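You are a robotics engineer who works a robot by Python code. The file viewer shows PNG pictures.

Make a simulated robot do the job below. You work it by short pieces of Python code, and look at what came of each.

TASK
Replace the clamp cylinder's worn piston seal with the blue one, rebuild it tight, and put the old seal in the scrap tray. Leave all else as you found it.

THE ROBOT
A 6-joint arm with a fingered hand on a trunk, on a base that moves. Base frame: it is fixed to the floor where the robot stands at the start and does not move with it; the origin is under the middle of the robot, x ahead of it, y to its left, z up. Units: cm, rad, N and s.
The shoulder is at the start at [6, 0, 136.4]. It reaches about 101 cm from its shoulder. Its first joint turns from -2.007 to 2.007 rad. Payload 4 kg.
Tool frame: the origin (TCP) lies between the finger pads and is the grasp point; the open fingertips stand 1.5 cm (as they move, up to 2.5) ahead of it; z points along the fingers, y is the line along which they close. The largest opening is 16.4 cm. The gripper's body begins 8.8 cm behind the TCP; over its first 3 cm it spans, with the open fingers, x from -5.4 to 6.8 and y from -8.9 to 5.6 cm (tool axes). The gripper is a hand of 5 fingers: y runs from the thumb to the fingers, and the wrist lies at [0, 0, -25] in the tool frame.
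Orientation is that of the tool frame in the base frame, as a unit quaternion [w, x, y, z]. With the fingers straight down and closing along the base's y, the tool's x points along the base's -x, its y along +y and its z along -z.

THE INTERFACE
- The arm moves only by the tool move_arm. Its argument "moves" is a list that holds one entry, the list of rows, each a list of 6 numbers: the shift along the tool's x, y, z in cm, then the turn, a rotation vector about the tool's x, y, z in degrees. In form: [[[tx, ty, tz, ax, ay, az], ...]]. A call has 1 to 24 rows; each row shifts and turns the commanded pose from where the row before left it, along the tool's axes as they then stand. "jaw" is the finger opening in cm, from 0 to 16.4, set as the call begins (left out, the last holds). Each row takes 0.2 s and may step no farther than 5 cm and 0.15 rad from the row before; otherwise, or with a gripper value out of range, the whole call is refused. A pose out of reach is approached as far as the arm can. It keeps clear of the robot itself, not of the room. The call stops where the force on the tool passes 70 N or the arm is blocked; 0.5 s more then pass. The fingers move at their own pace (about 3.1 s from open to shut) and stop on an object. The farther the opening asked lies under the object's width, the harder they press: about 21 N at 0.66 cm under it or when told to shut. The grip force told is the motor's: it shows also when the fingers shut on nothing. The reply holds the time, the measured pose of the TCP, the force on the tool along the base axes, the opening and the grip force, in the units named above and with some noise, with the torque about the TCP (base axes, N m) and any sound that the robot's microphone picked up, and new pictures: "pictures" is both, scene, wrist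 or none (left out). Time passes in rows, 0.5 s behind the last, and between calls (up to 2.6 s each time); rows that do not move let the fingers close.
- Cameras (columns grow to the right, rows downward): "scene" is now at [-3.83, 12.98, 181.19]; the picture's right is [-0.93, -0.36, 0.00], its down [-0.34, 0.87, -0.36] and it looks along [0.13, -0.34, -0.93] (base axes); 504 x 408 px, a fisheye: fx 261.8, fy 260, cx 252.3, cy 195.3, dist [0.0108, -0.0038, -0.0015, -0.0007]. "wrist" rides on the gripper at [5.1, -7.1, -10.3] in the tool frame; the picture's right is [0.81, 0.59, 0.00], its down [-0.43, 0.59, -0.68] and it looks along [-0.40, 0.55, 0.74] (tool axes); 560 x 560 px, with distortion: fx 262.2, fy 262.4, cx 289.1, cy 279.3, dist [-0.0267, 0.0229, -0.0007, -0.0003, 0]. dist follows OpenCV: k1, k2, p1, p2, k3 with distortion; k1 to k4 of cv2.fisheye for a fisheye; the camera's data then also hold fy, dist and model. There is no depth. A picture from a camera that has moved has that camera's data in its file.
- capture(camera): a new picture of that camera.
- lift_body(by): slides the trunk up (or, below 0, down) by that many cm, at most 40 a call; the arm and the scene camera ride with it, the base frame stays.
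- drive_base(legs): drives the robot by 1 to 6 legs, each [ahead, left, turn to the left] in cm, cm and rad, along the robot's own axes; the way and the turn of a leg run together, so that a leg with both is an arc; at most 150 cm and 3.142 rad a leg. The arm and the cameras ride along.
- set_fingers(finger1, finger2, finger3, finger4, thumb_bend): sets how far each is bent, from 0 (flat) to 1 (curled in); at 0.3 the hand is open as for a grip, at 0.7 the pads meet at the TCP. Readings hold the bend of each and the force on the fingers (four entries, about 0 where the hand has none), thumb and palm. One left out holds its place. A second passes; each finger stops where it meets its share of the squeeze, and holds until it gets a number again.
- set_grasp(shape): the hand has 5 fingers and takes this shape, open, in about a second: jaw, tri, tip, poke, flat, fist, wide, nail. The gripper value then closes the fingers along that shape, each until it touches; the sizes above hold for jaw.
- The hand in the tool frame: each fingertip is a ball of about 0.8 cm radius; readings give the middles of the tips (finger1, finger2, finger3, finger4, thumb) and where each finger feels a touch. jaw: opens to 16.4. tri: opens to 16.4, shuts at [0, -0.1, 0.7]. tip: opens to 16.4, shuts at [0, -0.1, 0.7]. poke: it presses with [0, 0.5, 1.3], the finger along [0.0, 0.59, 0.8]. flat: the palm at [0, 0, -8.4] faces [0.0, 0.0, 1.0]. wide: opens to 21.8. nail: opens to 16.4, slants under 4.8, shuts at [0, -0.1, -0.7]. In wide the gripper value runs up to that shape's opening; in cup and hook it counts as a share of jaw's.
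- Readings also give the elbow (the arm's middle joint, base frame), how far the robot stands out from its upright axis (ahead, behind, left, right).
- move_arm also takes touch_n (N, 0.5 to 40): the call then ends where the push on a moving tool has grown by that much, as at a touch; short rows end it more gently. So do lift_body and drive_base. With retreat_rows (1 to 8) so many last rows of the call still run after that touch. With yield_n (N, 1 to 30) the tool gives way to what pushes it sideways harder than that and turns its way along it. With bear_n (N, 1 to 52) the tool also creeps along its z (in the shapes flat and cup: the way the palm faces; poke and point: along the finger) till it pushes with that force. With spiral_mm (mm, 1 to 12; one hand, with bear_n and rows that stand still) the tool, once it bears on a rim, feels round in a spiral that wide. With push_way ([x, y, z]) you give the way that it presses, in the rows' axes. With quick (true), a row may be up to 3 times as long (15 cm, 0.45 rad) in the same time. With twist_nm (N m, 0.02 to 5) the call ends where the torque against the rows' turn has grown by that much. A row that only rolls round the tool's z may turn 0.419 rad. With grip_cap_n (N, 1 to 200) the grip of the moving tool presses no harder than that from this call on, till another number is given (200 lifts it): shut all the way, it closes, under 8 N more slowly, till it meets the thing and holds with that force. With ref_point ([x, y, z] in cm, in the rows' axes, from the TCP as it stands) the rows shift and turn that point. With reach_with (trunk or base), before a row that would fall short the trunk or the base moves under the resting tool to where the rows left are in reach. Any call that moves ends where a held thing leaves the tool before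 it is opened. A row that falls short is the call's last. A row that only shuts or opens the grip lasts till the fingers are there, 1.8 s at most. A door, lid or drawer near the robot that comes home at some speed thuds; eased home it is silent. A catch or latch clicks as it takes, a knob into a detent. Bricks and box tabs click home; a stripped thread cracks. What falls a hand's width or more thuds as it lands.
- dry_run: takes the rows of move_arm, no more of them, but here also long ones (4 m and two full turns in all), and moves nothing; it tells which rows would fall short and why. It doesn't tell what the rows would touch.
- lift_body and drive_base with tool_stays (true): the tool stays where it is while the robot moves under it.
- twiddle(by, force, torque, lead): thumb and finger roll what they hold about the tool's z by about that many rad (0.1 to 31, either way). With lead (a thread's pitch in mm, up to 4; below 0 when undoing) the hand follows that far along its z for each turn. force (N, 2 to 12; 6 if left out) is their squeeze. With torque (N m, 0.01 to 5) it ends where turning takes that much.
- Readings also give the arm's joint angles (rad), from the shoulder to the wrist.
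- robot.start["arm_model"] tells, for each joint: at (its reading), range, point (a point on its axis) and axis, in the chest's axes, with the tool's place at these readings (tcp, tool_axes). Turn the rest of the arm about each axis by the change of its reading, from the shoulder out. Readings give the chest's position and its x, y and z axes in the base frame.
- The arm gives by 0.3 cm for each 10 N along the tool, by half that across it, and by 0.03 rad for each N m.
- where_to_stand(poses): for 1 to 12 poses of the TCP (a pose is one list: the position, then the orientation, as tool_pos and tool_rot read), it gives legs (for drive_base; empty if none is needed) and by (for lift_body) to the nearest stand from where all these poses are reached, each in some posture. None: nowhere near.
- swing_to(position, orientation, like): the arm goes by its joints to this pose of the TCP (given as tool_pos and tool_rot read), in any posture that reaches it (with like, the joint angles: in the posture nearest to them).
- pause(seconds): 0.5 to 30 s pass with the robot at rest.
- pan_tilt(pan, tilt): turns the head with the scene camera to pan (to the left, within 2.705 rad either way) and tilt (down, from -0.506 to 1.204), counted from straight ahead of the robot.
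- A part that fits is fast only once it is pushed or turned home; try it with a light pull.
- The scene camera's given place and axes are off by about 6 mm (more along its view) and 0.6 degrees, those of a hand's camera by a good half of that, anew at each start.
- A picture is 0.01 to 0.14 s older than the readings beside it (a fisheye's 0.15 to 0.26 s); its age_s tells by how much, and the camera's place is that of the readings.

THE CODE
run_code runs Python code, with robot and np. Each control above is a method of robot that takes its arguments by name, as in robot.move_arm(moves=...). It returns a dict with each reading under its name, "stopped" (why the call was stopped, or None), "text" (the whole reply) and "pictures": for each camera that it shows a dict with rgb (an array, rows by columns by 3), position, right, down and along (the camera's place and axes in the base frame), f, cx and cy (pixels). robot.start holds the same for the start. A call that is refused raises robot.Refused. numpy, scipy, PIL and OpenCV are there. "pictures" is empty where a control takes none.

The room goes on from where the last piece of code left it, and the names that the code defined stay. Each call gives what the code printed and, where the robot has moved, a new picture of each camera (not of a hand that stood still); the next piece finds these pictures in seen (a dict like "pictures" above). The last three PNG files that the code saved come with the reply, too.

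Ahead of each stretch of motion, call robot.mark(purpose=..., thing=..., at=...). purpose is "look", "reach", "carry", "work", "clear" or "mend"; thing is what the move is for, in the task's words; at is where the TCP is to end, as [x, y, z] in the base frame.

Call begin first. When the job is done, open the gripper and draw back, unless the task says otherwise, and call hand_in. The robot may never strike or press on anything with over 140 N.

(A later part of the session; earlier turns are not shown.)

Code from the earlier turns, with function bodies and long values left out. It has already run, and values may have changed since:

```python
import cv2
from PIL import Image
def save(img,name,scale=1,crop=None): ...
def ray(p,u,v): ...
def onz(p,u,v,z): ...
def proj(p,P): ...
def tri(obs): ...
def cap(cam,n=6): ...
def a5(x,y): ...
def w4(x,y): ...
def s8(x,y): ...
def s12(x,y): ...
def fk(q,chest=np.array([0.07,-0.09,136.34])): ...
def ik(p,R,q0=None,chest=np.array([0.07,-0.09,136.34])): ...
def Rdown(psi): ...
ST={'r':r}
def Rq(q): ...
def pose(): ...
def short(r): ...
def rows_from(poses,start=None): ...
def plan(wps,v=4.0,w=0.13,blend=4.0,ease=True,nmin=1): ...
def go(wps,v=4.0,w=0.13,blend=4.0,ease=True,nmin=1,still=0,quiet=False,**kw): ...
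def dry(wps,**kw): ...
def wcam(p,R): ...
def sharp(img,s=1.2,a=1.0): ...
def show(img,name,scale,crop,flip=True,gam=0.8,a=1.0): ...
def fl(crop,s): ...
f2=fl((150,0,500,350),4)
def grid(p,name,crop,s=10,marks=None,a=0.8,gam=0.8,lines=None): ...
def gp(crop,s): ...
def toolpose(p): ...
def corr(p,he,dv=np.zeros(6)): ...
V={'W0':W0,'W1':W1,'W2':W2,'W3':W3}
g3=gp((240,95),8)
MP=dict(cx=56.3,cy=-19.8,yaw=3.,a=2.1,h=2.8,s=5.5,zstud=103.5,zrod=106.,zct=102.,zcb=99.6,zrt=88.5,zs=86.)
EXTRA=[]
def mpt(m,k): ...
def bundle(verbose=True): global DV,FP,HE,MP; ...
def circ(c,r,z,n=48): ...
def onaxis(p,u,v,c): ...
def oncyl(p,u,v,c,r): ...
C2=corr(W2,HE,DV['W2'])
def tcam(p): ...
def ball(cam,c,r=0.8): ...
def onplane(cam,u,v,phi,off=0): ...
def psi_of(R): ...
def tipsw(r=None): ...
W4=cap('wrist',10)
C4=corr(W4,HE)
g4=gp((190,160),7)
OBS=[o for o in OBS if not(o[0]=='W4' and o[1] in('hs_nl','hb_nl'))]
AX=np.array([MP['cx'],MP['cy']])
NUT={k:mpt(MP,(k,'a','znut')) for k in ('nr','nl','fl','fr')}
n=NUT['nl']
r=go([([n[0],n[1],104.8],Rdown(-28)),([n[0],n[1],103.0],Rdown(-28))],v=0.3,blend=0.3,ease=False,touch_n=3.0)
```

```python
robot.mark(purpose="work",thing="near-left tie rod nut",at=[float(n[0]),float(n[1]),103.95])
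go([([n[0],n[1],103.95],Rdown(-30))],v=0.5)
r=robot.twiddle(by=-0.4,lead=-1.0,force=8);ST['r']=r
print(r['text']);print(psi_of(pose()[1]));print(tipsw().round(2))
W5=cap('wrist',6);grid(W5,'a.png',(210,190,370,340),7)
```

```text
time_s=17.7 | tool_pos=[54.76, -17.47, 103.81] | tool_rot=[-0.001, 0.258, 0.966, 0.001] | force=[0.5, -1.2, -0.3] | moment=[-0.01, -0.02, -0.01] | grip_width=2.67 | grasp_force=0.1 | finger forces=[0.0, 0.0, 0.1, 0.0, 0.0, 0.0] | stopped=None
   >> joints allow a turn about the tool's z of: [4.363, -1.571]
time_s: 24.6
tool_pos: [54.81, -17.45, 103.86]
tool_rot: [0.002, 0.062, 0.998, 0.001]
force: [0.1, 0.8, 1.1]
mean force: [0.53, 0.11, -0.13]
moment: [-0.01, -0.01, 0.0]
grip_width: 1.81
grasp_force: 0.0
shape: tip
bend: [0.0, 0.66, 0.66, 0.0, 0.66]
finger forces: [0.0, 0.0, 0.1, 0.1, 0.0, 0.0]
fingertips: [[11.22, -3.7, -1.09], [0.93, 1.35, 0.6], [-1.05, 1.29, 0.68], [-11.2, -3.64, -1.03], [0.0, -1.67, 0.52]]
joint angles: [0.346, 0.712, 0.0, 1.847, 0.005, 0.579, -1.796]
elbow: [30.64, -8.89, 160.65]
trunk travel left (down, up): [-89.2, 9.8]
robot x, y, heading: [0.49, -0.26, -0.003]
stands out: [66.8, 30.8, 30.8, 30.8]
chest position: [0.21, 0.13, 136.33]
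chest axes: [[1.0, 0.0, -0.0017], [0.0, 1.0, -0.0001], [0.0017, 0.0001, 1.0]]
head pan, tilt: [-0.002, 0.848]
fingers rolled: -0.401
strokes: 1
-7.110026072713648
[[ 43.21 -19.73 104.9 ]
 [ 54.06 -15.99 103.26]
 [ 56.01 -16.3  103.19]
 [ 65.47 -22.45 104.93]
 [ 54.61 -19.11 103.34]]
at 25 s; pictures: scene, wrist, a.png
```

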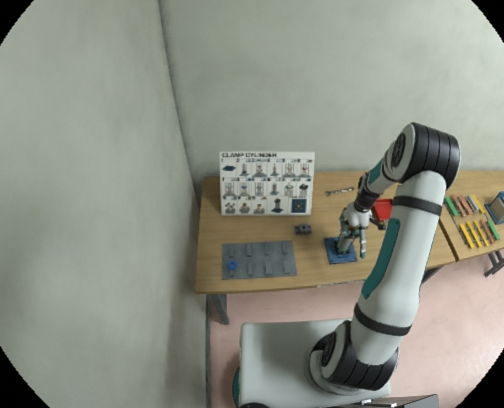

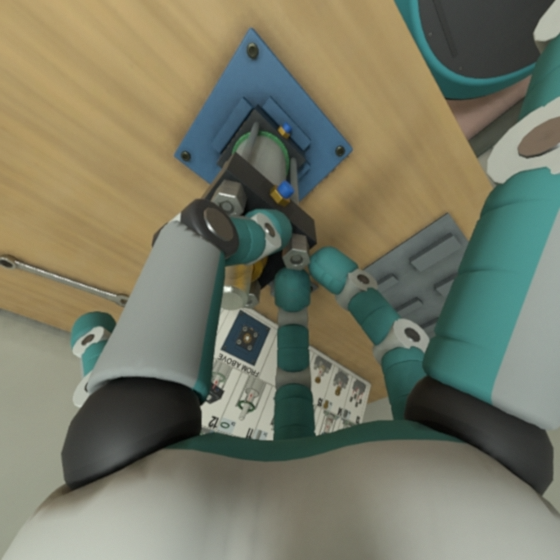

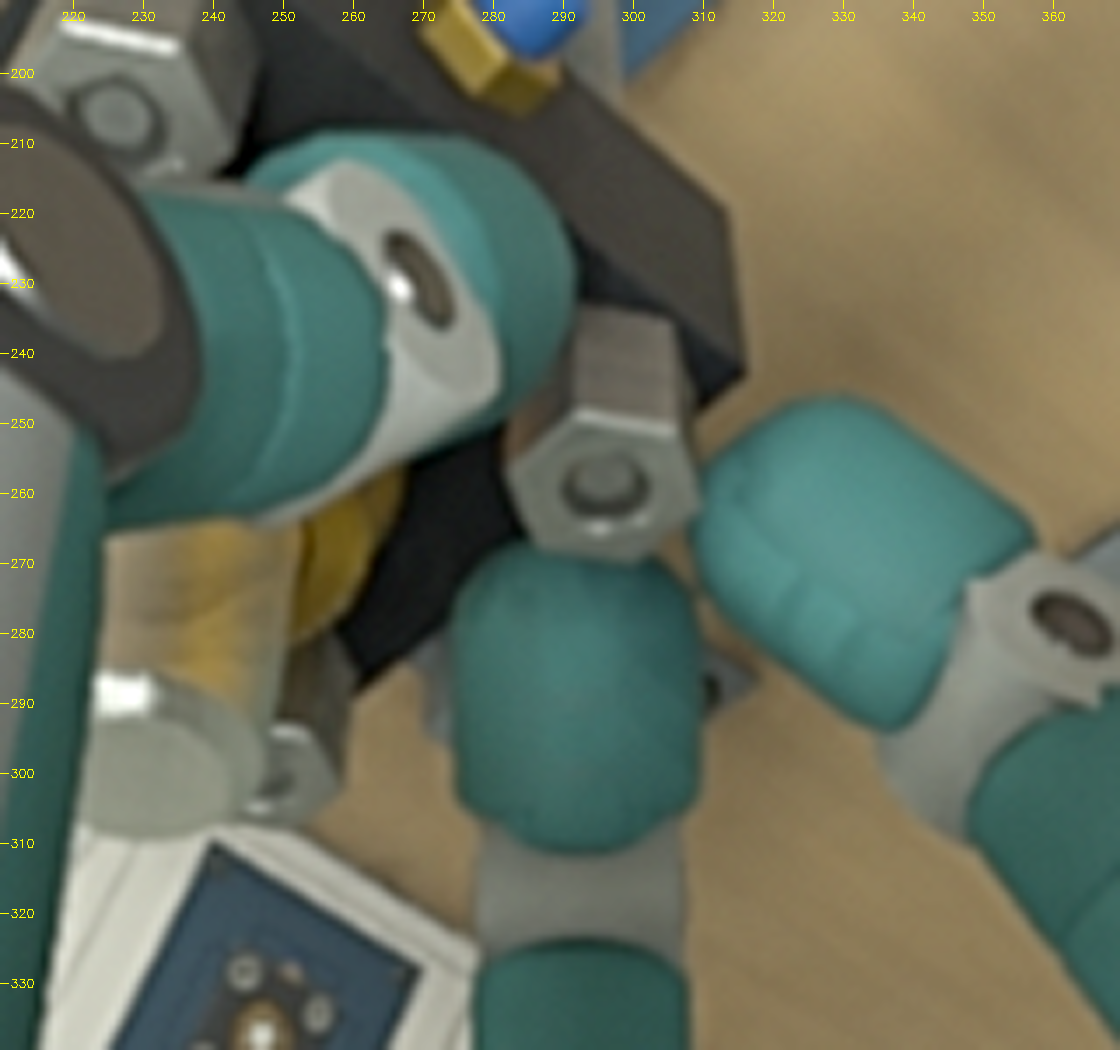

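```python
g5=gp((210,190),7);C5=corr(W5,HE)
d=np.array([onz(C5,*g5(*q),103.55)[:2] for q in [(580,410),(675,430),(703,512),(640,565),(535,545),(503,468)]]);c=d.mean(0);d-=c
print(c,np.hypot(*d.T).round(2),np.degrees(np.arctan2(d[:,1],d[:,0])).round(0)%60)
d=np.array([onz(C4,*g4(*q),103.55)[:2] for q in [(665,492),(745,485),(795,545),(755,622),(670,630),(622,568)]]);c=d.mean(0);d-=c
print(c,np.hypot(*d.T).round(2),np.degrees(np.arctan2(d[:,1],d[:,0])).round(0)%60)
def mv(rows,quiet=False,**kw):
    r=robot.move_arm(moves=[[list(map(float,x)) for x in rows]],**kw);ST['r']=r
    if not quiet: brief(r)
    return r
def brief(r):
    print('t',r['time_s'],'p',r['tool_pos'],'psi',round(psi_of(Rq(r['tool_rot'])),1),'F',r.get('mean force',r['force']),'M',r['moment'],'w',r['grip_width'],'gf',r['grasp_force'],'ff',r['finger forces'],('STOP '+r['stopped'][:110]) if r['stopped'] else '')
    for l in r['text'].split('\n'):
        k=l.split(':')[0]
        if k not in robot.start and l.strip() and not k.startswith(('joints allow','mean force','stopped in','touch')): print('   >>',l)
Z=[0.]*6
r=go([([n[0],n[1],103.9],Rdown(-46))],w=0.3,jaw=1.9,quiet=True) if False else None
p,R=pose();d=R.T@(np.array([n[0],n[1],103.9])-p)
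mv([[d[0],d[1],d[2],0,0,19.5],[0,0,0,0,0,19.5]],jaw=2.0)
r=mv([Z,Z],jaw=0.0,grip_cap_n=200);print(r['text']);print(tipsw().round(2))
```

```text
[ 54.72529356 -17.36608613] [0.75 0.73 0.75 0.78 0.75 0.78] [2. 5. 1. 7. 2. 2.]
[ 54.66751865 -17.39785092] [0.73 0.76 0.73 0.76 0.8  0.73] [55.  3.  6. 57.  2.  3.]
t 25.5 p [54.53, -17.32, 103.96] psi -46.1 F [-0.4, -0.7, -0.2] M [-0.02, 0.02, -0.01] w 2.05 gf 0.1 ff [0.0, 0.1, 0.1, 0.0, 0.1, 0.0] 
t 27.0 p [54.53, -17.35, 103.92] psi -45.9 F [0.1, 0.31, 0.32] M [0.0, 0.01, 0.04] w 1.12 gf 14.5 ff [0.1, 7.3, 9.3, 0.1, 12.4, 0.0] 
time_s: 27.0
tool_pos: [54.53, -17.35, 103.92]
tool_rot: [0.001, 0.39, 0.921, 0.003]
force: [0.3, -0.4, 1.3]
mean force: [0.1, 0.31, 0.32]
moment: [0.0, 0.01, 0.04]
grip_width: 1.12
grasp_force: 14.5
shape: tip
bend: [0.17, 0.68, 0.67, 0.17, 0.67]
finger forces: [0.1, 7.3, 9.3, 0.1, 12.4, 0.0]
fingertips: [[10.01, -3.31, -0.11], [0.84, 1.03, 0.54], [-0.74, 1.13, 0.6], [-10.18, -3.33, -0.08], [-0.01, -1.1, 0.61]]
touch: [-, [0.25, 0.6, 0.55], [-0.54, 0.73, 0.52], -, [-0.2, -0.61, 0.58]]
joint angles: [0.347, 0.707, 0.0, 1.854, 0.01, 0.576, -1.126]
elbow: [30.19, -8.85, 160.68]
joints allow a turn about the tool's z of: [4.014, -1.745]
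trunk travel left (down, up): [-89.2, 9.8]
robot x, y, heading: [0.49, -0.26, -0.003]
stands out: [60.5, 30.8, 30.8, 30.8]
chest position: [0.22, 0.13, 136.33]
chest axes: [[1.0, 0.0, -0.0018], [0.0, 1.0, -0.0002], [0.0018, 0.0002, 1.0]]
head pan, tilt: [-0.002, 0.848]
[[ 45.19 -12.47 104.01]
 [ 54.69 -16.03 103.39]
 [ 55.86 -17.09 103.33]
 [ 59.22 -26.98 103.97]
 [ 53.75 -18.12 103.3 ]]
at 27 s; pictures: scene, wrist
```

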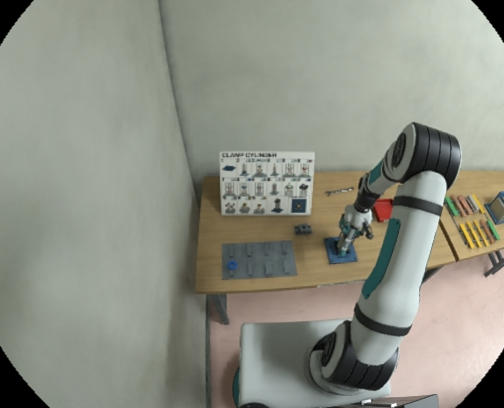

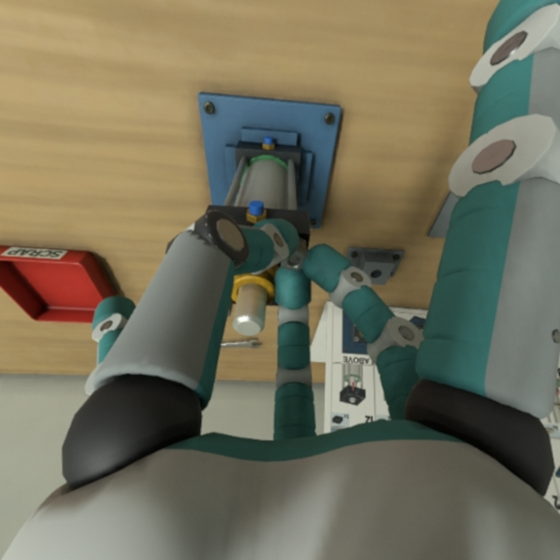

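```python
r=mv([[0,0,0,0,0,-6]]*2)
print(r['fingertips'])
r=mv([[0,0,0,0,0,-8]]*4)
print(r['fingertips'],r['touch'])
W6=cap('wrist',6);grid(W6,'a.png',(240,210,350,320),10)
```

```text
t 27.9 p [54.51, -17.37, 103.92] psi -33.9 F [-3.2, 2.8, -0.4] M [-0.01, -0.02, -0.07] w 1.02 gf 20.9 ff [0.0, 7.5, 10.0, 0.0, 15.4, 0.1] 
[[8.96, -2.93, 0.48], [0.58, 1.04, 0.61], [-0.9, 1.19, 0.75], [-8.92, -2.92, 0.52], [-0.01, -1.1, 0.61]]
t 29.2 p [54.69, -17.44, 103.84] psi -1.9 F [2.1, -1.4, 0.5] M [-0.01, 0.0, -0.07] w 1.01 gf 20.6 ff [0.1, 13.8, 9.0, 0.0, 18.5, 0.1] 
[[8.95, -2.9, 0.45], [0.54, 1.19, 0.56], [-0.74, 0.69, 0.45], [-8.92, -2.92, 0.52], [-0.02, -1.15, 0.45]] [None, [0.49, 0.79, 0.58], [-0.3, 0.44, 0.49], None, [0.09, -0.59, 0.51]]
at 29 s; pictures: scene, wrist, a.png
```

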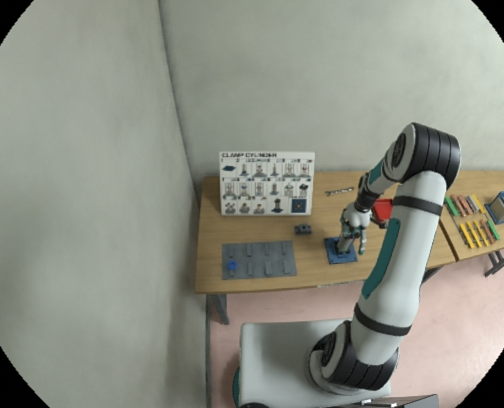

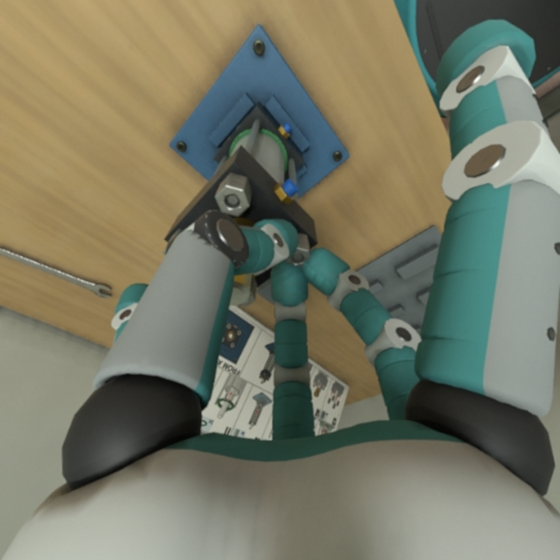

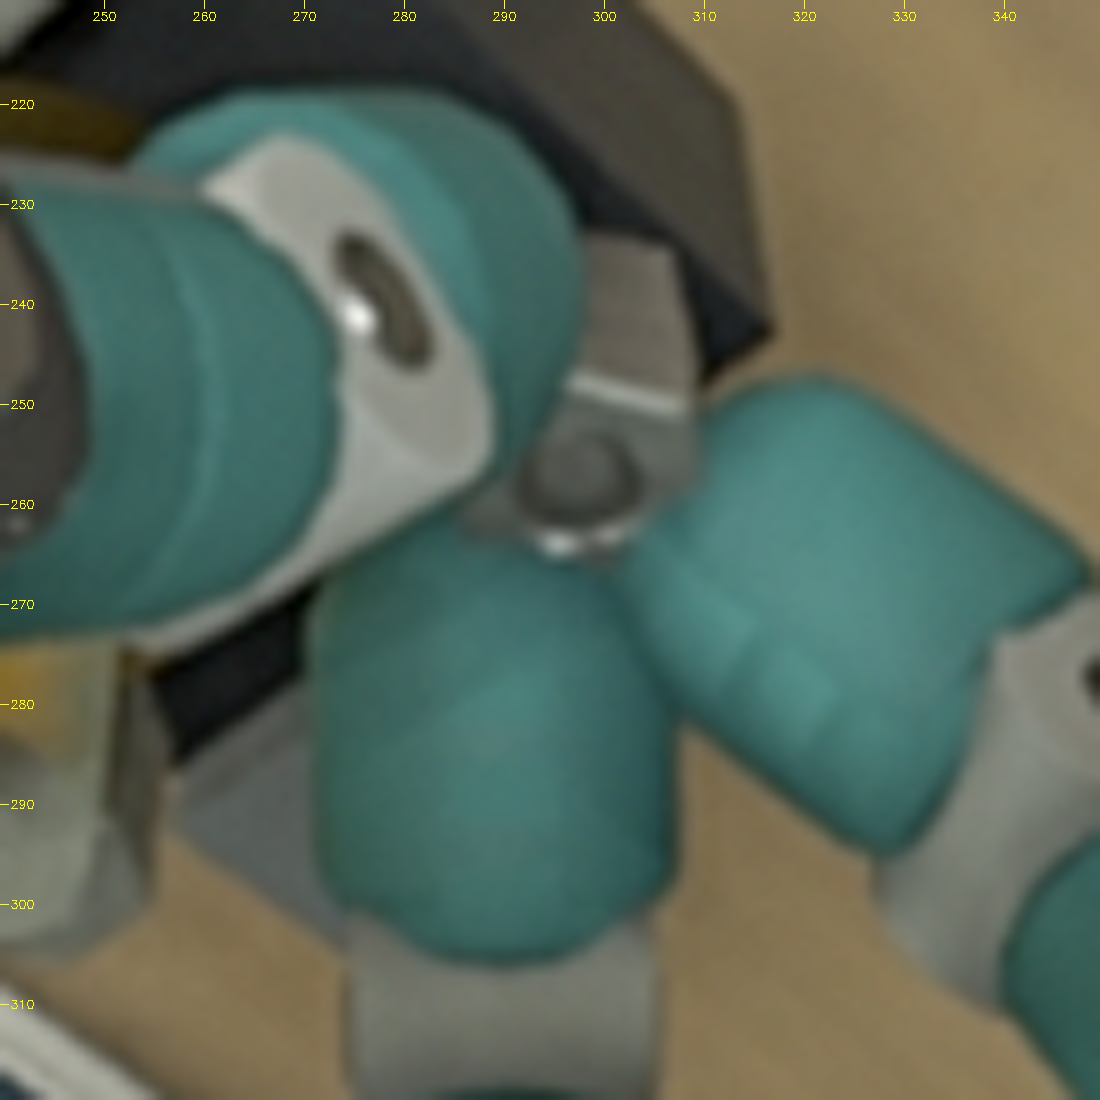

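```python
g6=gp((240,210),10);C6=corr(W6,HE)
a,b=[onz(C6,*g6(*q),103.55)[:2] for q in [(568,380),(685,410)]];print(np.degrees(np.arctan2(*(b-a)[::-1]))%60)
a,b=[onz(C5,*g5(*q),103.55)[:2] for q in [(585,420),(672,432)]];print(np.degrees(np.arctan2(*(b-a)[::-1]))%60)
def topview(C,x0,x1,y0,y1,z,res=0.02,name=None,lines=None):
    xs=np.arange(x1,x0,-res);ys=np.arange(y1,y0,-res);X,Y=np.meshgrid(xs,ys,indexing='ij')
    P=np.stack([X,Y,np.full_like(X,z)],-1).reshape(-1,3)-C['position']
    c=np.stack([P@C['right'],P@C['down'],P@C['along']],1);x=c[:,0]/c[:,2];y=c[:,1]/c[:,2];k=C['dist']
    if C['model']=='fisheye':
        rr=np.hypot(x,y);th=np.arctan(rr);s_=th*(1+k[0]*th**2+k[1]*th**4+k[2]*th**6+k[3]*th**8)/rr;xd=x*s_;yd=y*s_
    else:
        r2=x*x+y*y;s_=1+k[0]*r2+k[1]*r2*r2;xd=x*s_+2*k[2]*x*y+k[3]*(r2+2*x*x);yd=y*s_+k[2]*(r2+2*y*y)+2*k[3]*x*y
    u=(C['f']*xd+C['cx']).reshape(X.shape).astype(np.float32);v=(C['fy']*yd+C['cy']).reshape(X.shape).astype(np.float32)
    im=cv2.remap(sharp(C['rgb'],a=0.8),u,v,cv2.INTER_CUBIC);im=(255*(im/255.)**0.8).astype(np.uint8)
    for x in np.arange(np.ceil(x0),x1):
        i=int((x1-x)/res);cv2.line(im,(0,i),(8,i),(255,255,0),1);cv2.putText(im,'%d'%x,(10,i+4),0,0.4,(255,255,0),1)
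    for y in np.arange(np.ceil(y0),y1):
        j=int((y1-y)/res);cv2.line(im,(j,0),(j,8),(255,255,0),1);cv2.putText(im,'%d'%y,(j-10,20),0,0.4,(255,255,0),1)
    if lines is not None:
        for L in lines:
            L=np.array(L);cv2.polylines(im,[(np.stack([(y1-L[:,1])/res,(x1-L[:,0])/res],1)*16).round().astype(np.int32)],False,(255,0,0),1,cv2.LINE_AA,4)
    if name: Image.fromarray(im).save(name)
    return im
print(onz(C2,*f2(1150,330),85.4),onz(C6,105,290,85.4),onz(C5,8,262,85.4))
ims=[topview(C,82,94,-38,-16,85.45) for C in (C2,C6,C5)]
Image.fromarray(np.vstack(ims)).save('a.png')
```

```text
4.491013771669557
7.1941807210673545
[ 90.18684526 -18.85213994  85.4       ] [ 90.02047937 -19.16060506  85.4       ] [ 94.01986644 -33.78474204  85.4       ]
at 29 s; pictures: a.png
```

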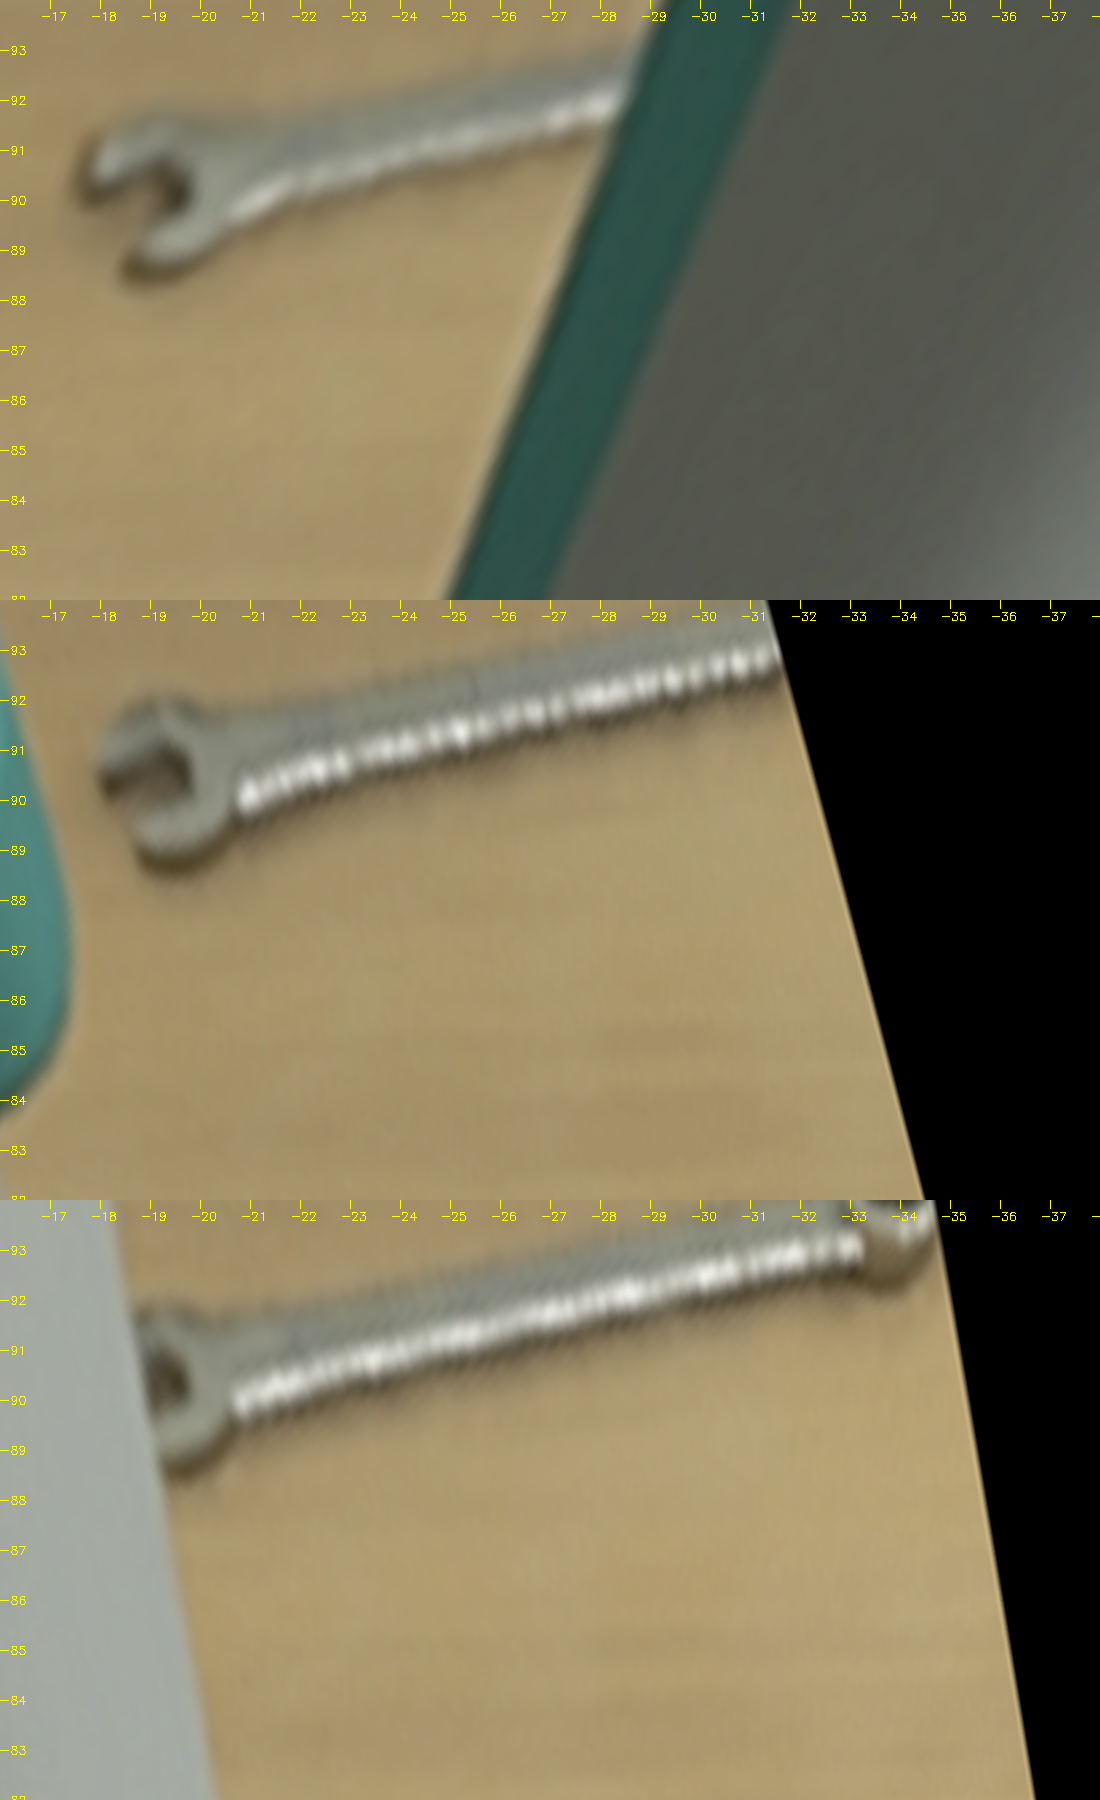

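```python
p,R=pose()
d=R.T@(np.array([n[0]+0.03,n[1]+0.03,103.72])-p)
mv([Z,[0,0,0,0,0,11],[0,0,0,0,0,17],[0,0,0,0,0,17]],jaw=2.0)
p,R=pose();d=R.T@(np.array([n[0]+0.03,n[1]+0.03,103.70])-p)
r=mv([[*d,0,0,0]],jaw=0.0)
r=mv([Z,Z]);print(r['fingertips'],r.get('touch'))
r=mv([[0,0,0,0,0,-23]]*2,twist_nm=0.3);print(r['fingertips'],r.get('touch'))
W6=cap('wrist',6);grid(W6,'a.png',(240,210,350,320),10)
```

```text
t 31.3 p [54.55, -17.37, 103.9] psi -47.0 F [-0.1, -0.9, -0.2] M [-0.02, 0.0, 0.03] w 2.03 gf 0.0 ff [0.1, 0.1, 0.0, 0.0, 0.0, 0.0] 
t 32.0 p [54.82, -17.49, 103.77] psi -46.8 F [0.4, -0.6, 1.3] M [0.0, 0.0, 0.02] w 0.85 gf 6.3 ff [0.1, 0.4, 0.4, 0.0, 0.3, 0.0] 
t 32.7 p [54.8, -17.45, 103.74] psi -46.8 F [-0.05, 0.4, -0.17] M [0.06, -0.04, -0.03] w 0.74 gf 14.9 ff [0.0, 8.1, 7.8, 0.1, 12.3, 0.0] 
[[10.38, -3.27, -0.29], [0.65, 0.81, 0.59], [-0.7, 0.8, 0.59], [-9.76, -3.2, 0.07], [0.03, -0.85, 0.44]] [None, [0.32, 0.62, 0.61], [-0.42, 0.55, 0.58], None, [-0.05, -0.73, 0.51]]
t 33.6 p [54.87, -17.48, 103.78] psi -0.9 F [1.6, -1.0, 0.9] M [0.03, 0.0, -0.08] w 0.77 gf 18.8 ff [0.0, 12.6, 8.6, 0.1, 16.6, 0.0] 
[[9.82, -3.27, 0.08], [0.27, 1.08, 0.68], [-0.72, 0.48, 0.54], [-9.44, -3.1, 0.27], [0.03, -0.85, 0.44]] [None, [0.3, 0.76, 0.82], [-0.42, 0.25, 0.5], None, [0.09, -0.64, 0.5]]
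at 34 s; pictures: scene, wrist, a.png
```

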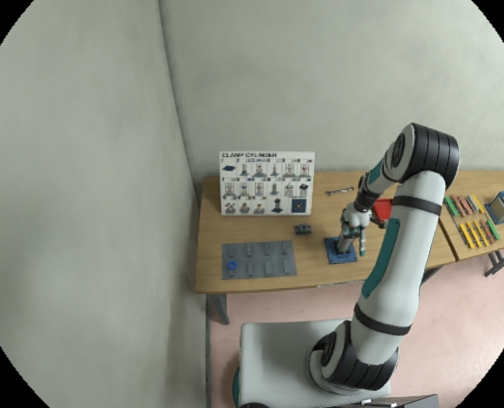

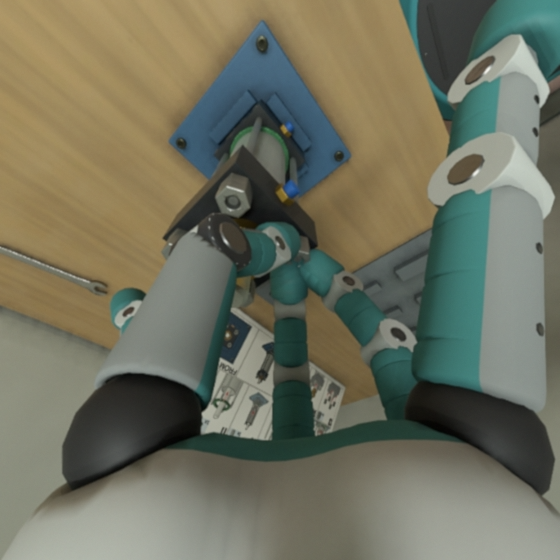

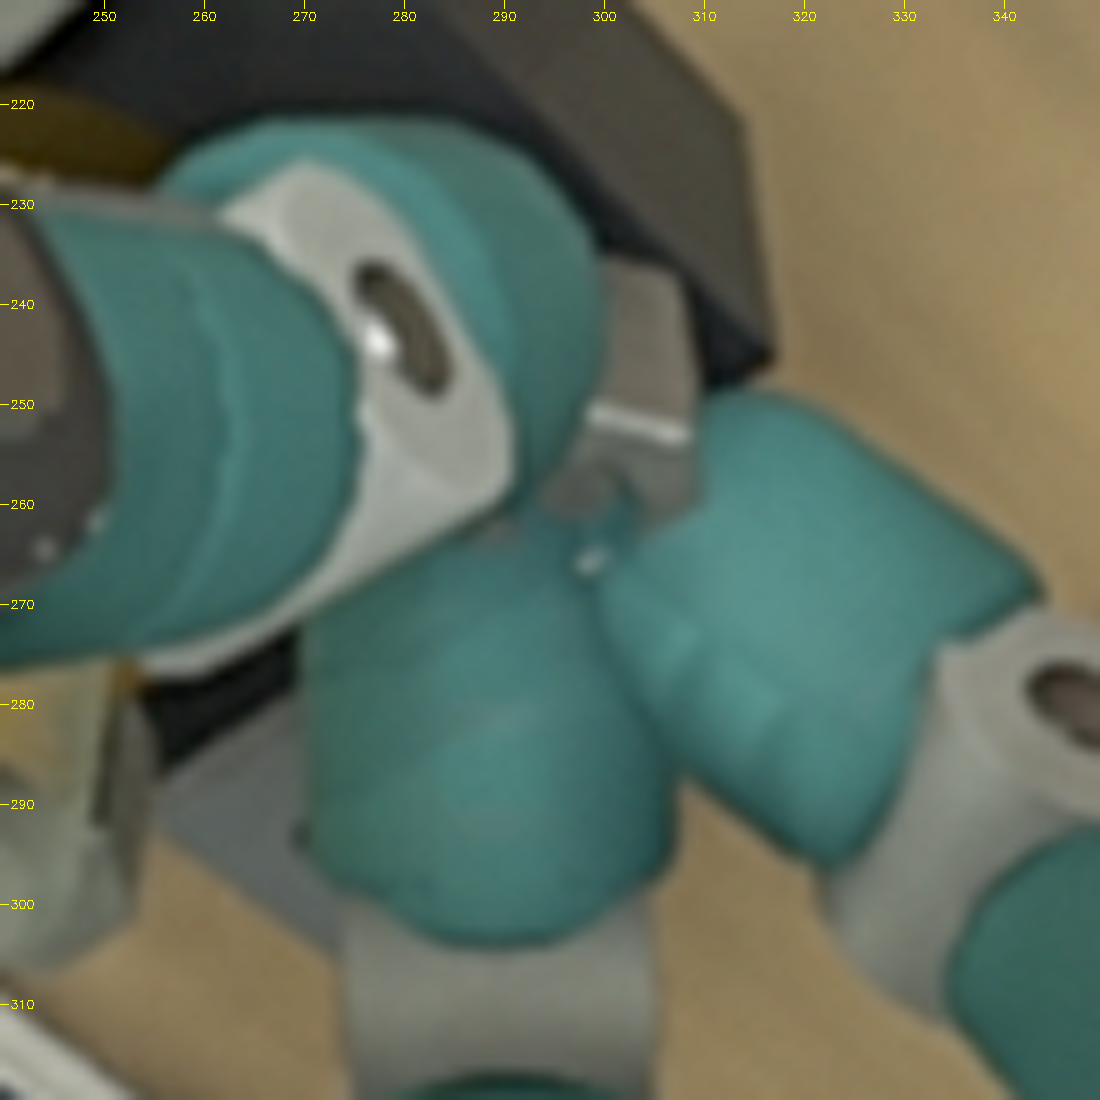

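```python
def hexangle(C,c,z,name=None,rad=0.65):
    # angle (mod 60) of the hex corners from the top face's outline
    im=topview(C,c[0]-1.5,c[0]+1.5,c[1]-1.5,c[1]+1.5,z,res=0.006)
    return im
p,R=pose();d=R.T@(np.array([n[0]+0.03,n[1]+0.03,103.85])-p)*0.6
mv([Z,[*d,0,0,11],[0,0,0,0,0,17],[0,0,0,0,0,17]],jaw=2.2)
W7=cap('wrist',8);C7=corr(W7,HE)
r=robot.twiddle(by=-0.85,lead=-1.0,force=12,torque=0.5);ST['r']=r;brief(r)
W8=cap('wrist',8);C8=corr(W8,HE)
Image.fromarray(np.hstack([hexangle(C,n,103.55) for C in (C4,C7,C8)])).save('a.png')
```

```text
t 35.7 p [54.62, -17.31, 103.81] psi -46.2 F [0.0, 0.7, -0.3] M [-0.01, 0.02, 0.01] w 2.27 gf 0.1 ff [0.0, 0.0, 0.0, 0.0, 0.0, 0.1] 
t 42.5 p [54.24, -17.23, 103.76] psi 2.5 F [0.6, -0.59, -0.39] M [0.02, 0.01, 0.01] w 1.9 gf 0.1 ff [0.0, 0.0, 0.0, 0.0, 0.0, 0.0] 
   >> fingers rolled: -0.855
   >> strokes: 1
at 43 s; pictures: scene, wrist, a.png
```

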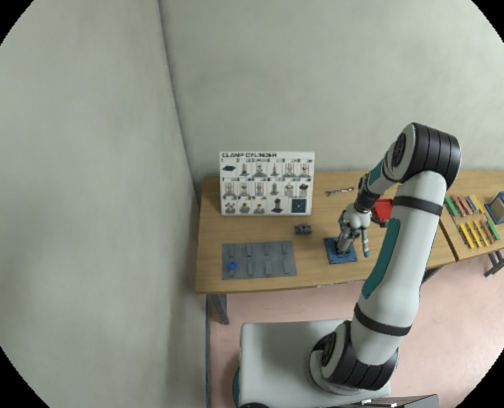

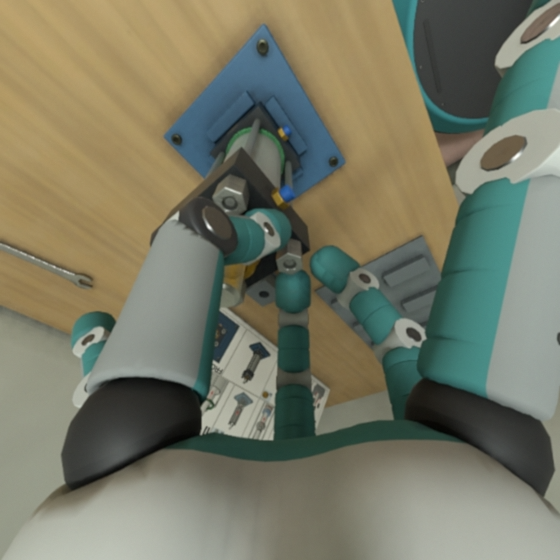

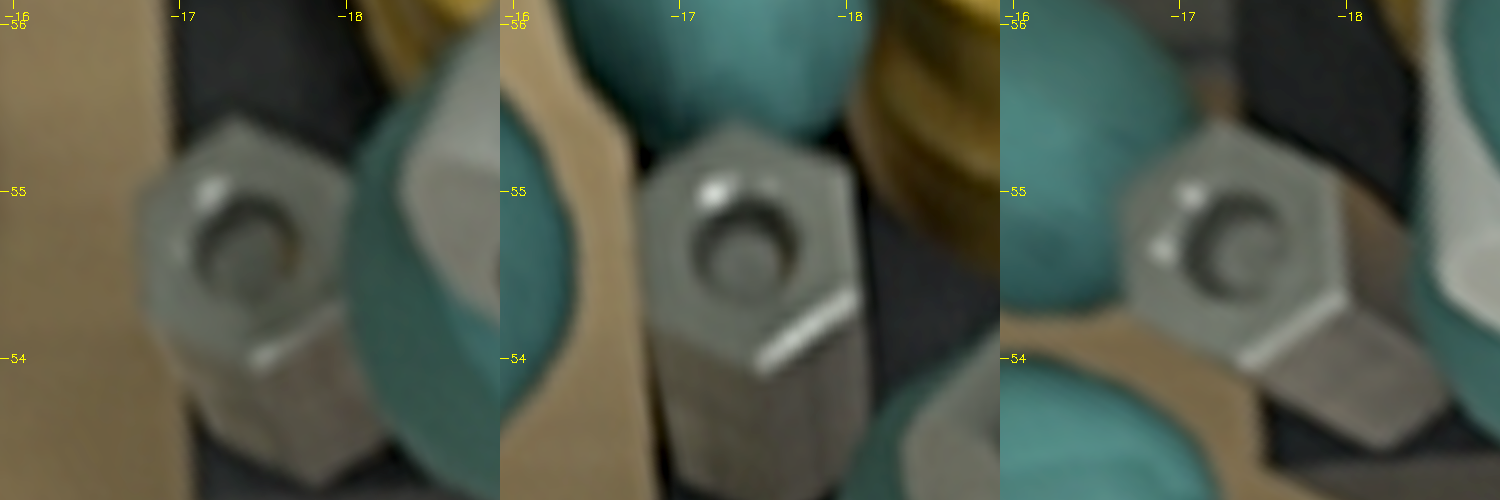

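```python
YAW=MP['yaw'];ZC=102.2
def tcp_for(c,R,off): return np.array(c,float)-R@np.array(off,float)
Rp=Rdown(YAW-90)
tgt=tcp_for([*AX,ZC+1.4],Rp,[0,-0.68,0.6]);print(tgt)
robot.mark(purpose="reach",thing="rod wiper",at=list(map(float,tgt)))
p,R=pose()
go([([p[0],p[1],106.5],Rdown(-12)),([p[0]+1,p[1]-0.6,109.5],Rdown(-30))],v=2.5,w=0.14,blend=2,quiet=True,grip_cap_n=8)
r=robot.set_fingers(finger1=0.59,finger2=0.0,finger3=0.0,finger4=0.59,thumb_bend=0.0);ST['r']=r;brief(r);print(r['bend'],r['fingertips'])
r=go([([tgt[0],tgt[1],109.0],Rp)],v=2.5,w=0.14,quiet=True);brief(r);print(r['bend'],r['fingertips'])
```

```text
[ 57.60771432 -19.38387346 104.2       ]
t 45.4 p [55.33, -17.96, 109.51] psi -29.9 F [-0.03, 0.0, -0.02] M [0.0, 0.0, 0.0] w 8.06 gf 0.0 ff [0.0, 0.0, 0.1, 0.0, 0.1, 0.0] 
[0.21, 0.56, 0.56, 0.18, 0.6] [[9.45, -3.01, 0.43], [1.94, 2.67, 1.07], [-2.06, 2.73, 1.27], [-10.03, -3.29, -0.1], [0.08, -4.23, 1.38]]
t 47.7 p [57.62, -19.44, 109.08] psi -86.4 F [0.3, -0.2, 0.9] M [0.01, -0.03, -0.03] w 8.92 gf 0.1 ff [0.1, 0.0, 0.0, 0.1, 0.1, 0.0] 
[0.43, 0.37, 0.37, 0.41, 0.31] [[5.58, -1.82, 1.61], [4.26, 5.93, 1.19], [-4.4, 6.01, 1.25], [-6.19, -2.06, 1.24], [-0.04, -10.41, -0.08]]
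at 48 s; pictures: scene, wrist
```

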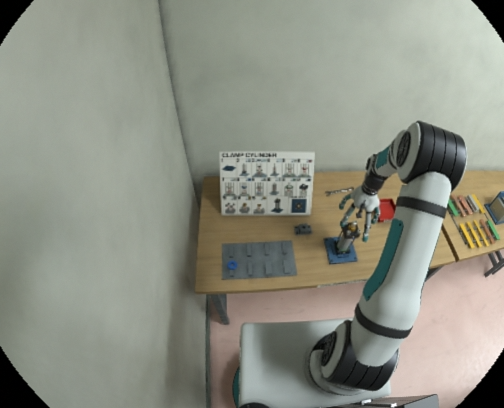

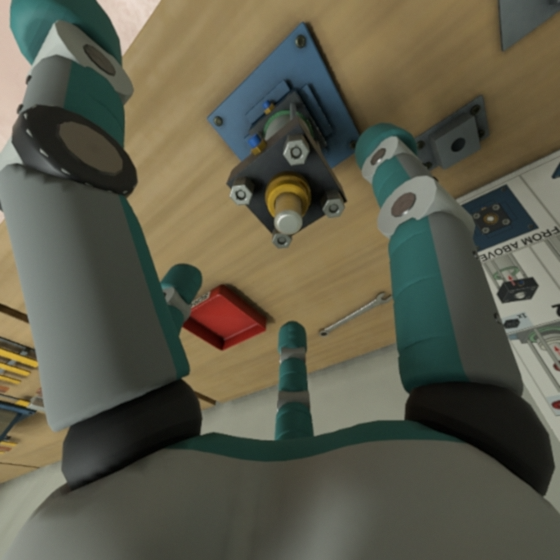

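```python
r=robot.pause(seconds=1.5);ST['r']=r;brief(r);print(r['bend'],r['fingertips'])
W9=cap('wrist',8);V['W9']=W9;C9=corr(W9,HE)
grid(C9,'a.png',(195,10,375,260),6,marks=proj(C9,list(NUT.values())+[[*AX,MP['zrod']]]+[mpt(MP,(k,'s','zs')) for k in('nr','nl','fl')]))
grid(C9,'b.png',(400,80,500,190),8,marks=proj(C9,[FP['hole']]))
r=robot.capture(camera='scene');print(r['text'] if 'text' in r else r.keys())
```

```text
t 49.2 p [57.61, -19.43, 109.08] psi -86.4 F [0.0, -0.09, 0.2] M [-0.01, 0.02, -0.01] w 10.47 gf 0.0 ff [0.0, 0.0, 0.1, 0.0, 0.0, 0.0] 
[0.45, 0.22, 0.25, 0.54, 0.07] [[5.23, -1.65, 1.57], [5.93, 7.99, 0.27], [-5.6, 7.65, 0.51], [-3.62, -1.22, 1.09], [0.02, -12.03, -1.39]]
taken
at 49 s; pictures: scene, wrist, a.png, b.png
```

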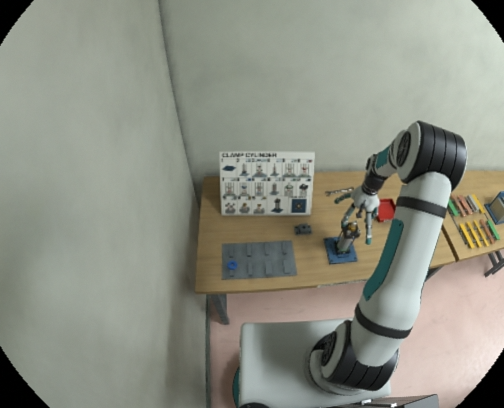

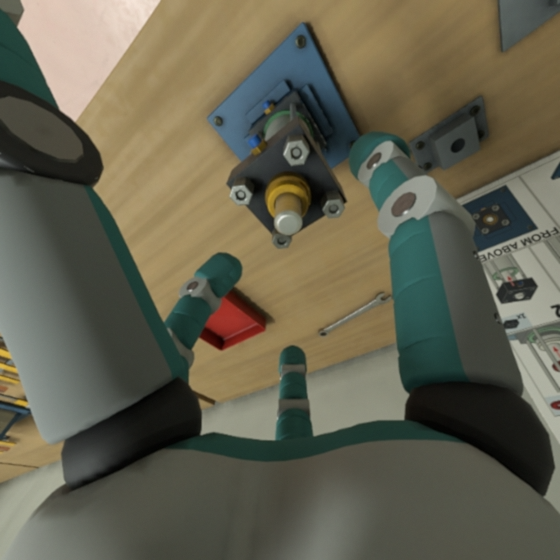

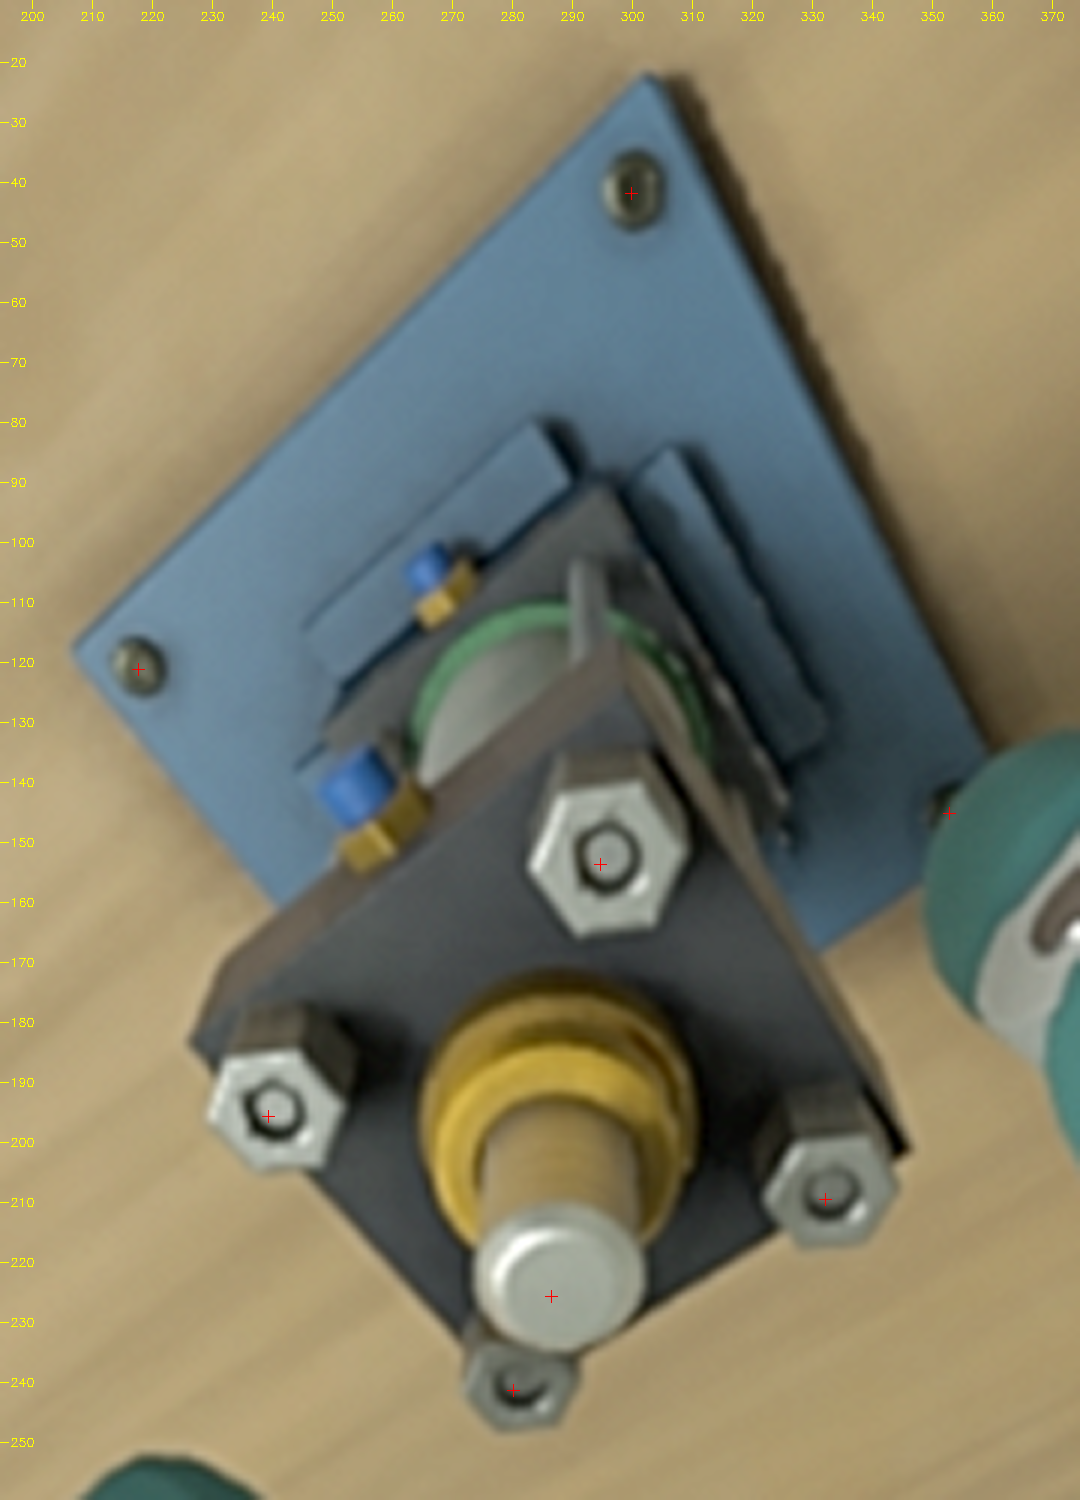

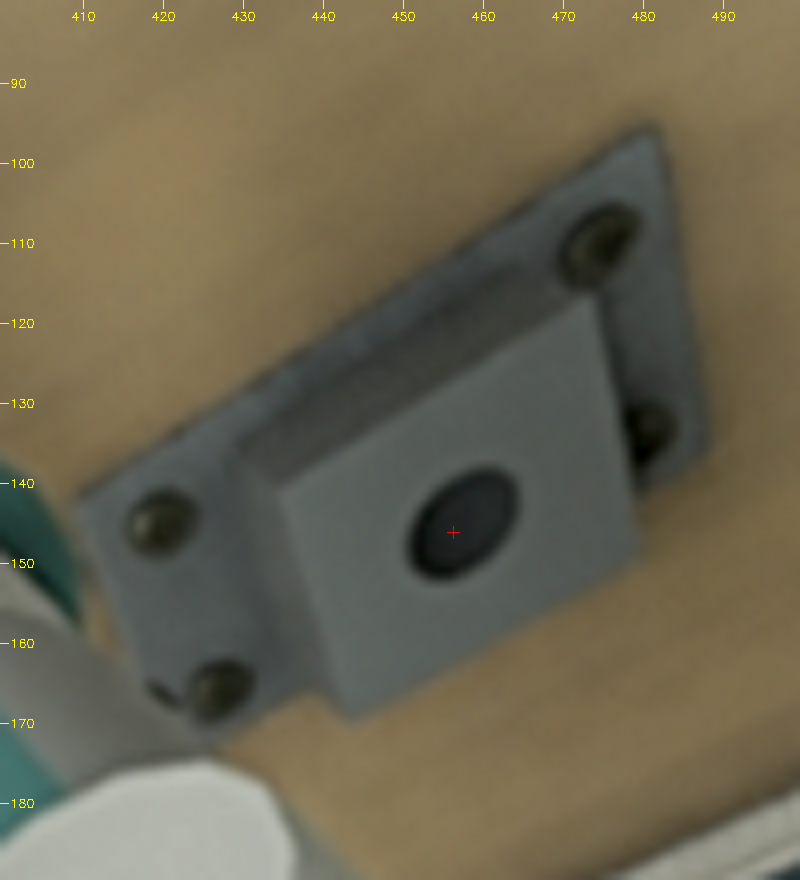

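```python
g9=gp((195,10),6);g9b=gp((400,80),8)
OBS+=[('W9',('nl','a','znut'),g9(608,860),.4),('W9',('nr','a','znut'),g9(276,1111),.4),('W9',('fl','a','znut'),g9(829,1191),.4),('W9',('fr','a','znut'),g9(521,1385),.5),
('W9',('c','a','zrod'),g9(560,1290),.5),('W9',('nl','s','zs'),g9(635,190),.5),('W9',('nr','s','zs'),g9(141,667),.5),('W9',('nr','h','zct'),g9(189,1044),.7),('W9',('fl','h','zct'),g9(913,1152),.7),
('W9','hole',g9b(463,523),.4),('W9','hs_fr',g9b(221,690),.5),('W9','hs_nl',g9b(600,246),.5),('W9','hb_nl',g9b(657,122),.7),('W9','port_t',g9(357,785),.8),('W9','port_b',g9(429,567),.8)]
EXTRA.append(lambda he,m,F,C:(m['zct']-102.2)/0.08)
bundle()
AX=np.array([MP['cx'],MP['cy']]);NUT={k:mpt(MP,(k,'a','znut')) for k in ('nr','nl','fl','fr')};YAW=MP['yaw']
r=robot.set_fingers(finger1=0.59,finger4=0.59);ST['r']=r;brief(r);print(r['bend'],r['fingertips'])
```

```text
HE [-0.27  0.28  0.15 -0.09  0.09  0.06] sd [0.04 0.07 0.09 0.1  0.09 0.1 ] cost 13.4
{'cx': (56.97, 0.04), 'cy': (-19.39, 0.04), 'yaw': (3.64, 0.16), 'a': (2.14, 0.01), 'h': (2.95, 0.02), 's': (5.49, 0.02), 'zstud': (103.48, 0.1), 'zrod': (106.4, 0.09), 'zct': (102.2, 0.08), 'zcb': (99.66, 0.11), 'zrt': (88.59, 0.22), 'zs': (86.4, 0.13), 'znut': (103.55, 0.09)}
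{'card_br': [76.72, -8.33, 85.34], 'hb_fr': [70.74, -7.41, 85.16], 'hb_nl': [65.37, 0.08, 85.25], 'hole': [68.02, -3.72, 87.6], 'hs_fr': [69.69, -6.61, 85.55], 'hs_nl': [66.35, -0.81, 85.55], 'mat_fr': [62.6, 2.09, 85.26], 'mat_nr': [45.72, 0.86, 85.37], 'port_b': [53.27, -19.65, 88.06], 'port_t': [53.28, -19.64, 100.91], 'rib_a': [61.39, 5.15, 86.22]}
t 50.5 p [57.61, -19.43, 109.08] psi -86.4 F [-0.15, -0.12, -0.07] M [0.0, -0.01, 0.03] w 10.29 gf 0.0 ff [0.0, 0.0, 0.0, 0.0, 0.0, 0.0] 
[0.46, 0.11, 0.19, 0.58, 0.0] [[5.06, -1.6, 1.64], [6.6, 9.15, -0.74], [-6.07, 8.35, 0.02], [-3.03, -1.08, 0.67], [0.08, -11.91, -1.34]]
at 50 s; pictures: scene, wrist
```

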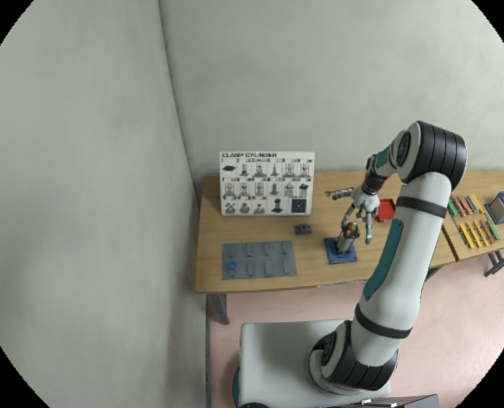

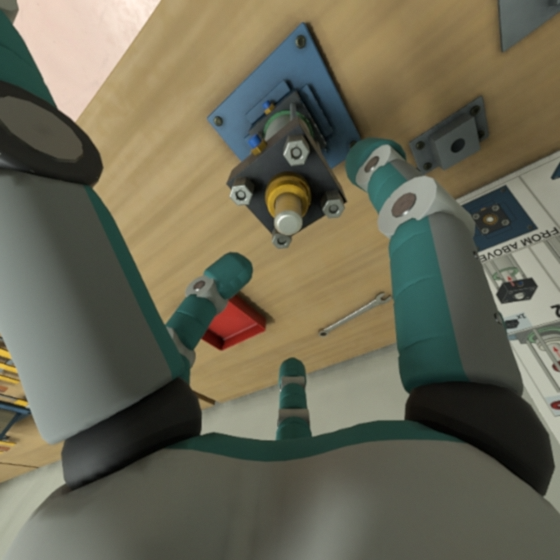

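```python
Rp=Rdown(YAW-90);tgt=tcp_for([*AX,ZC+1.4],Rp,[0,-0.68,0.6])
r=go([([tgt[0],tgt[1],106.8],Rp)],v=0.8,quiet=True,grip_cap_n=200);brief(r);print(r['bend'],r['fingertips'])
r=robot.set_fingers(finger1=0.59,finger4=0.59);ST['r']=r;brief(r);print(r['bend'],r['fingertips'])
```

```text
t 51.8 p [57.76, -19.25, 106.74] psi -86.4 F [0.2, -0.7, -0.6] M [0.0, 0.03, 0.01] w 10.1 gf 0.0 ff [0.0, 0.0, 0.0, 0.0, 0.1, 0.1] 
[0.54, 0.0, 0.01, 0.59, 0.0] [[3.65, -1.17, 1.16], [6.85, 9.49, -1.12], [-6.88, 9.54, -0.98], [-2.9, -0.95, 0.75], [0.08, -11.91, -1.34]]
t 52.7 p [57.76, -19.27, 106.75] psi -86.4 F [-0.04, 0.04, 0.18] M [0.02, 0.02, -0.02] w 9.96 gf 0.1 ff [0.0, 0.0, 0.0, 0.0, 0.0, 0.1] 
[0.59, 0.0, 0.01, 0.59, 0.0] [[2.85, -1.03, 0.64], [6.85, 9.49, -1.12], [-6.88, 9.54, -0.98], [-2.9, -0.95, 0.75], [0.08, -11.91, -1.34]]
at 53 s; pictures: scene, wrist
```

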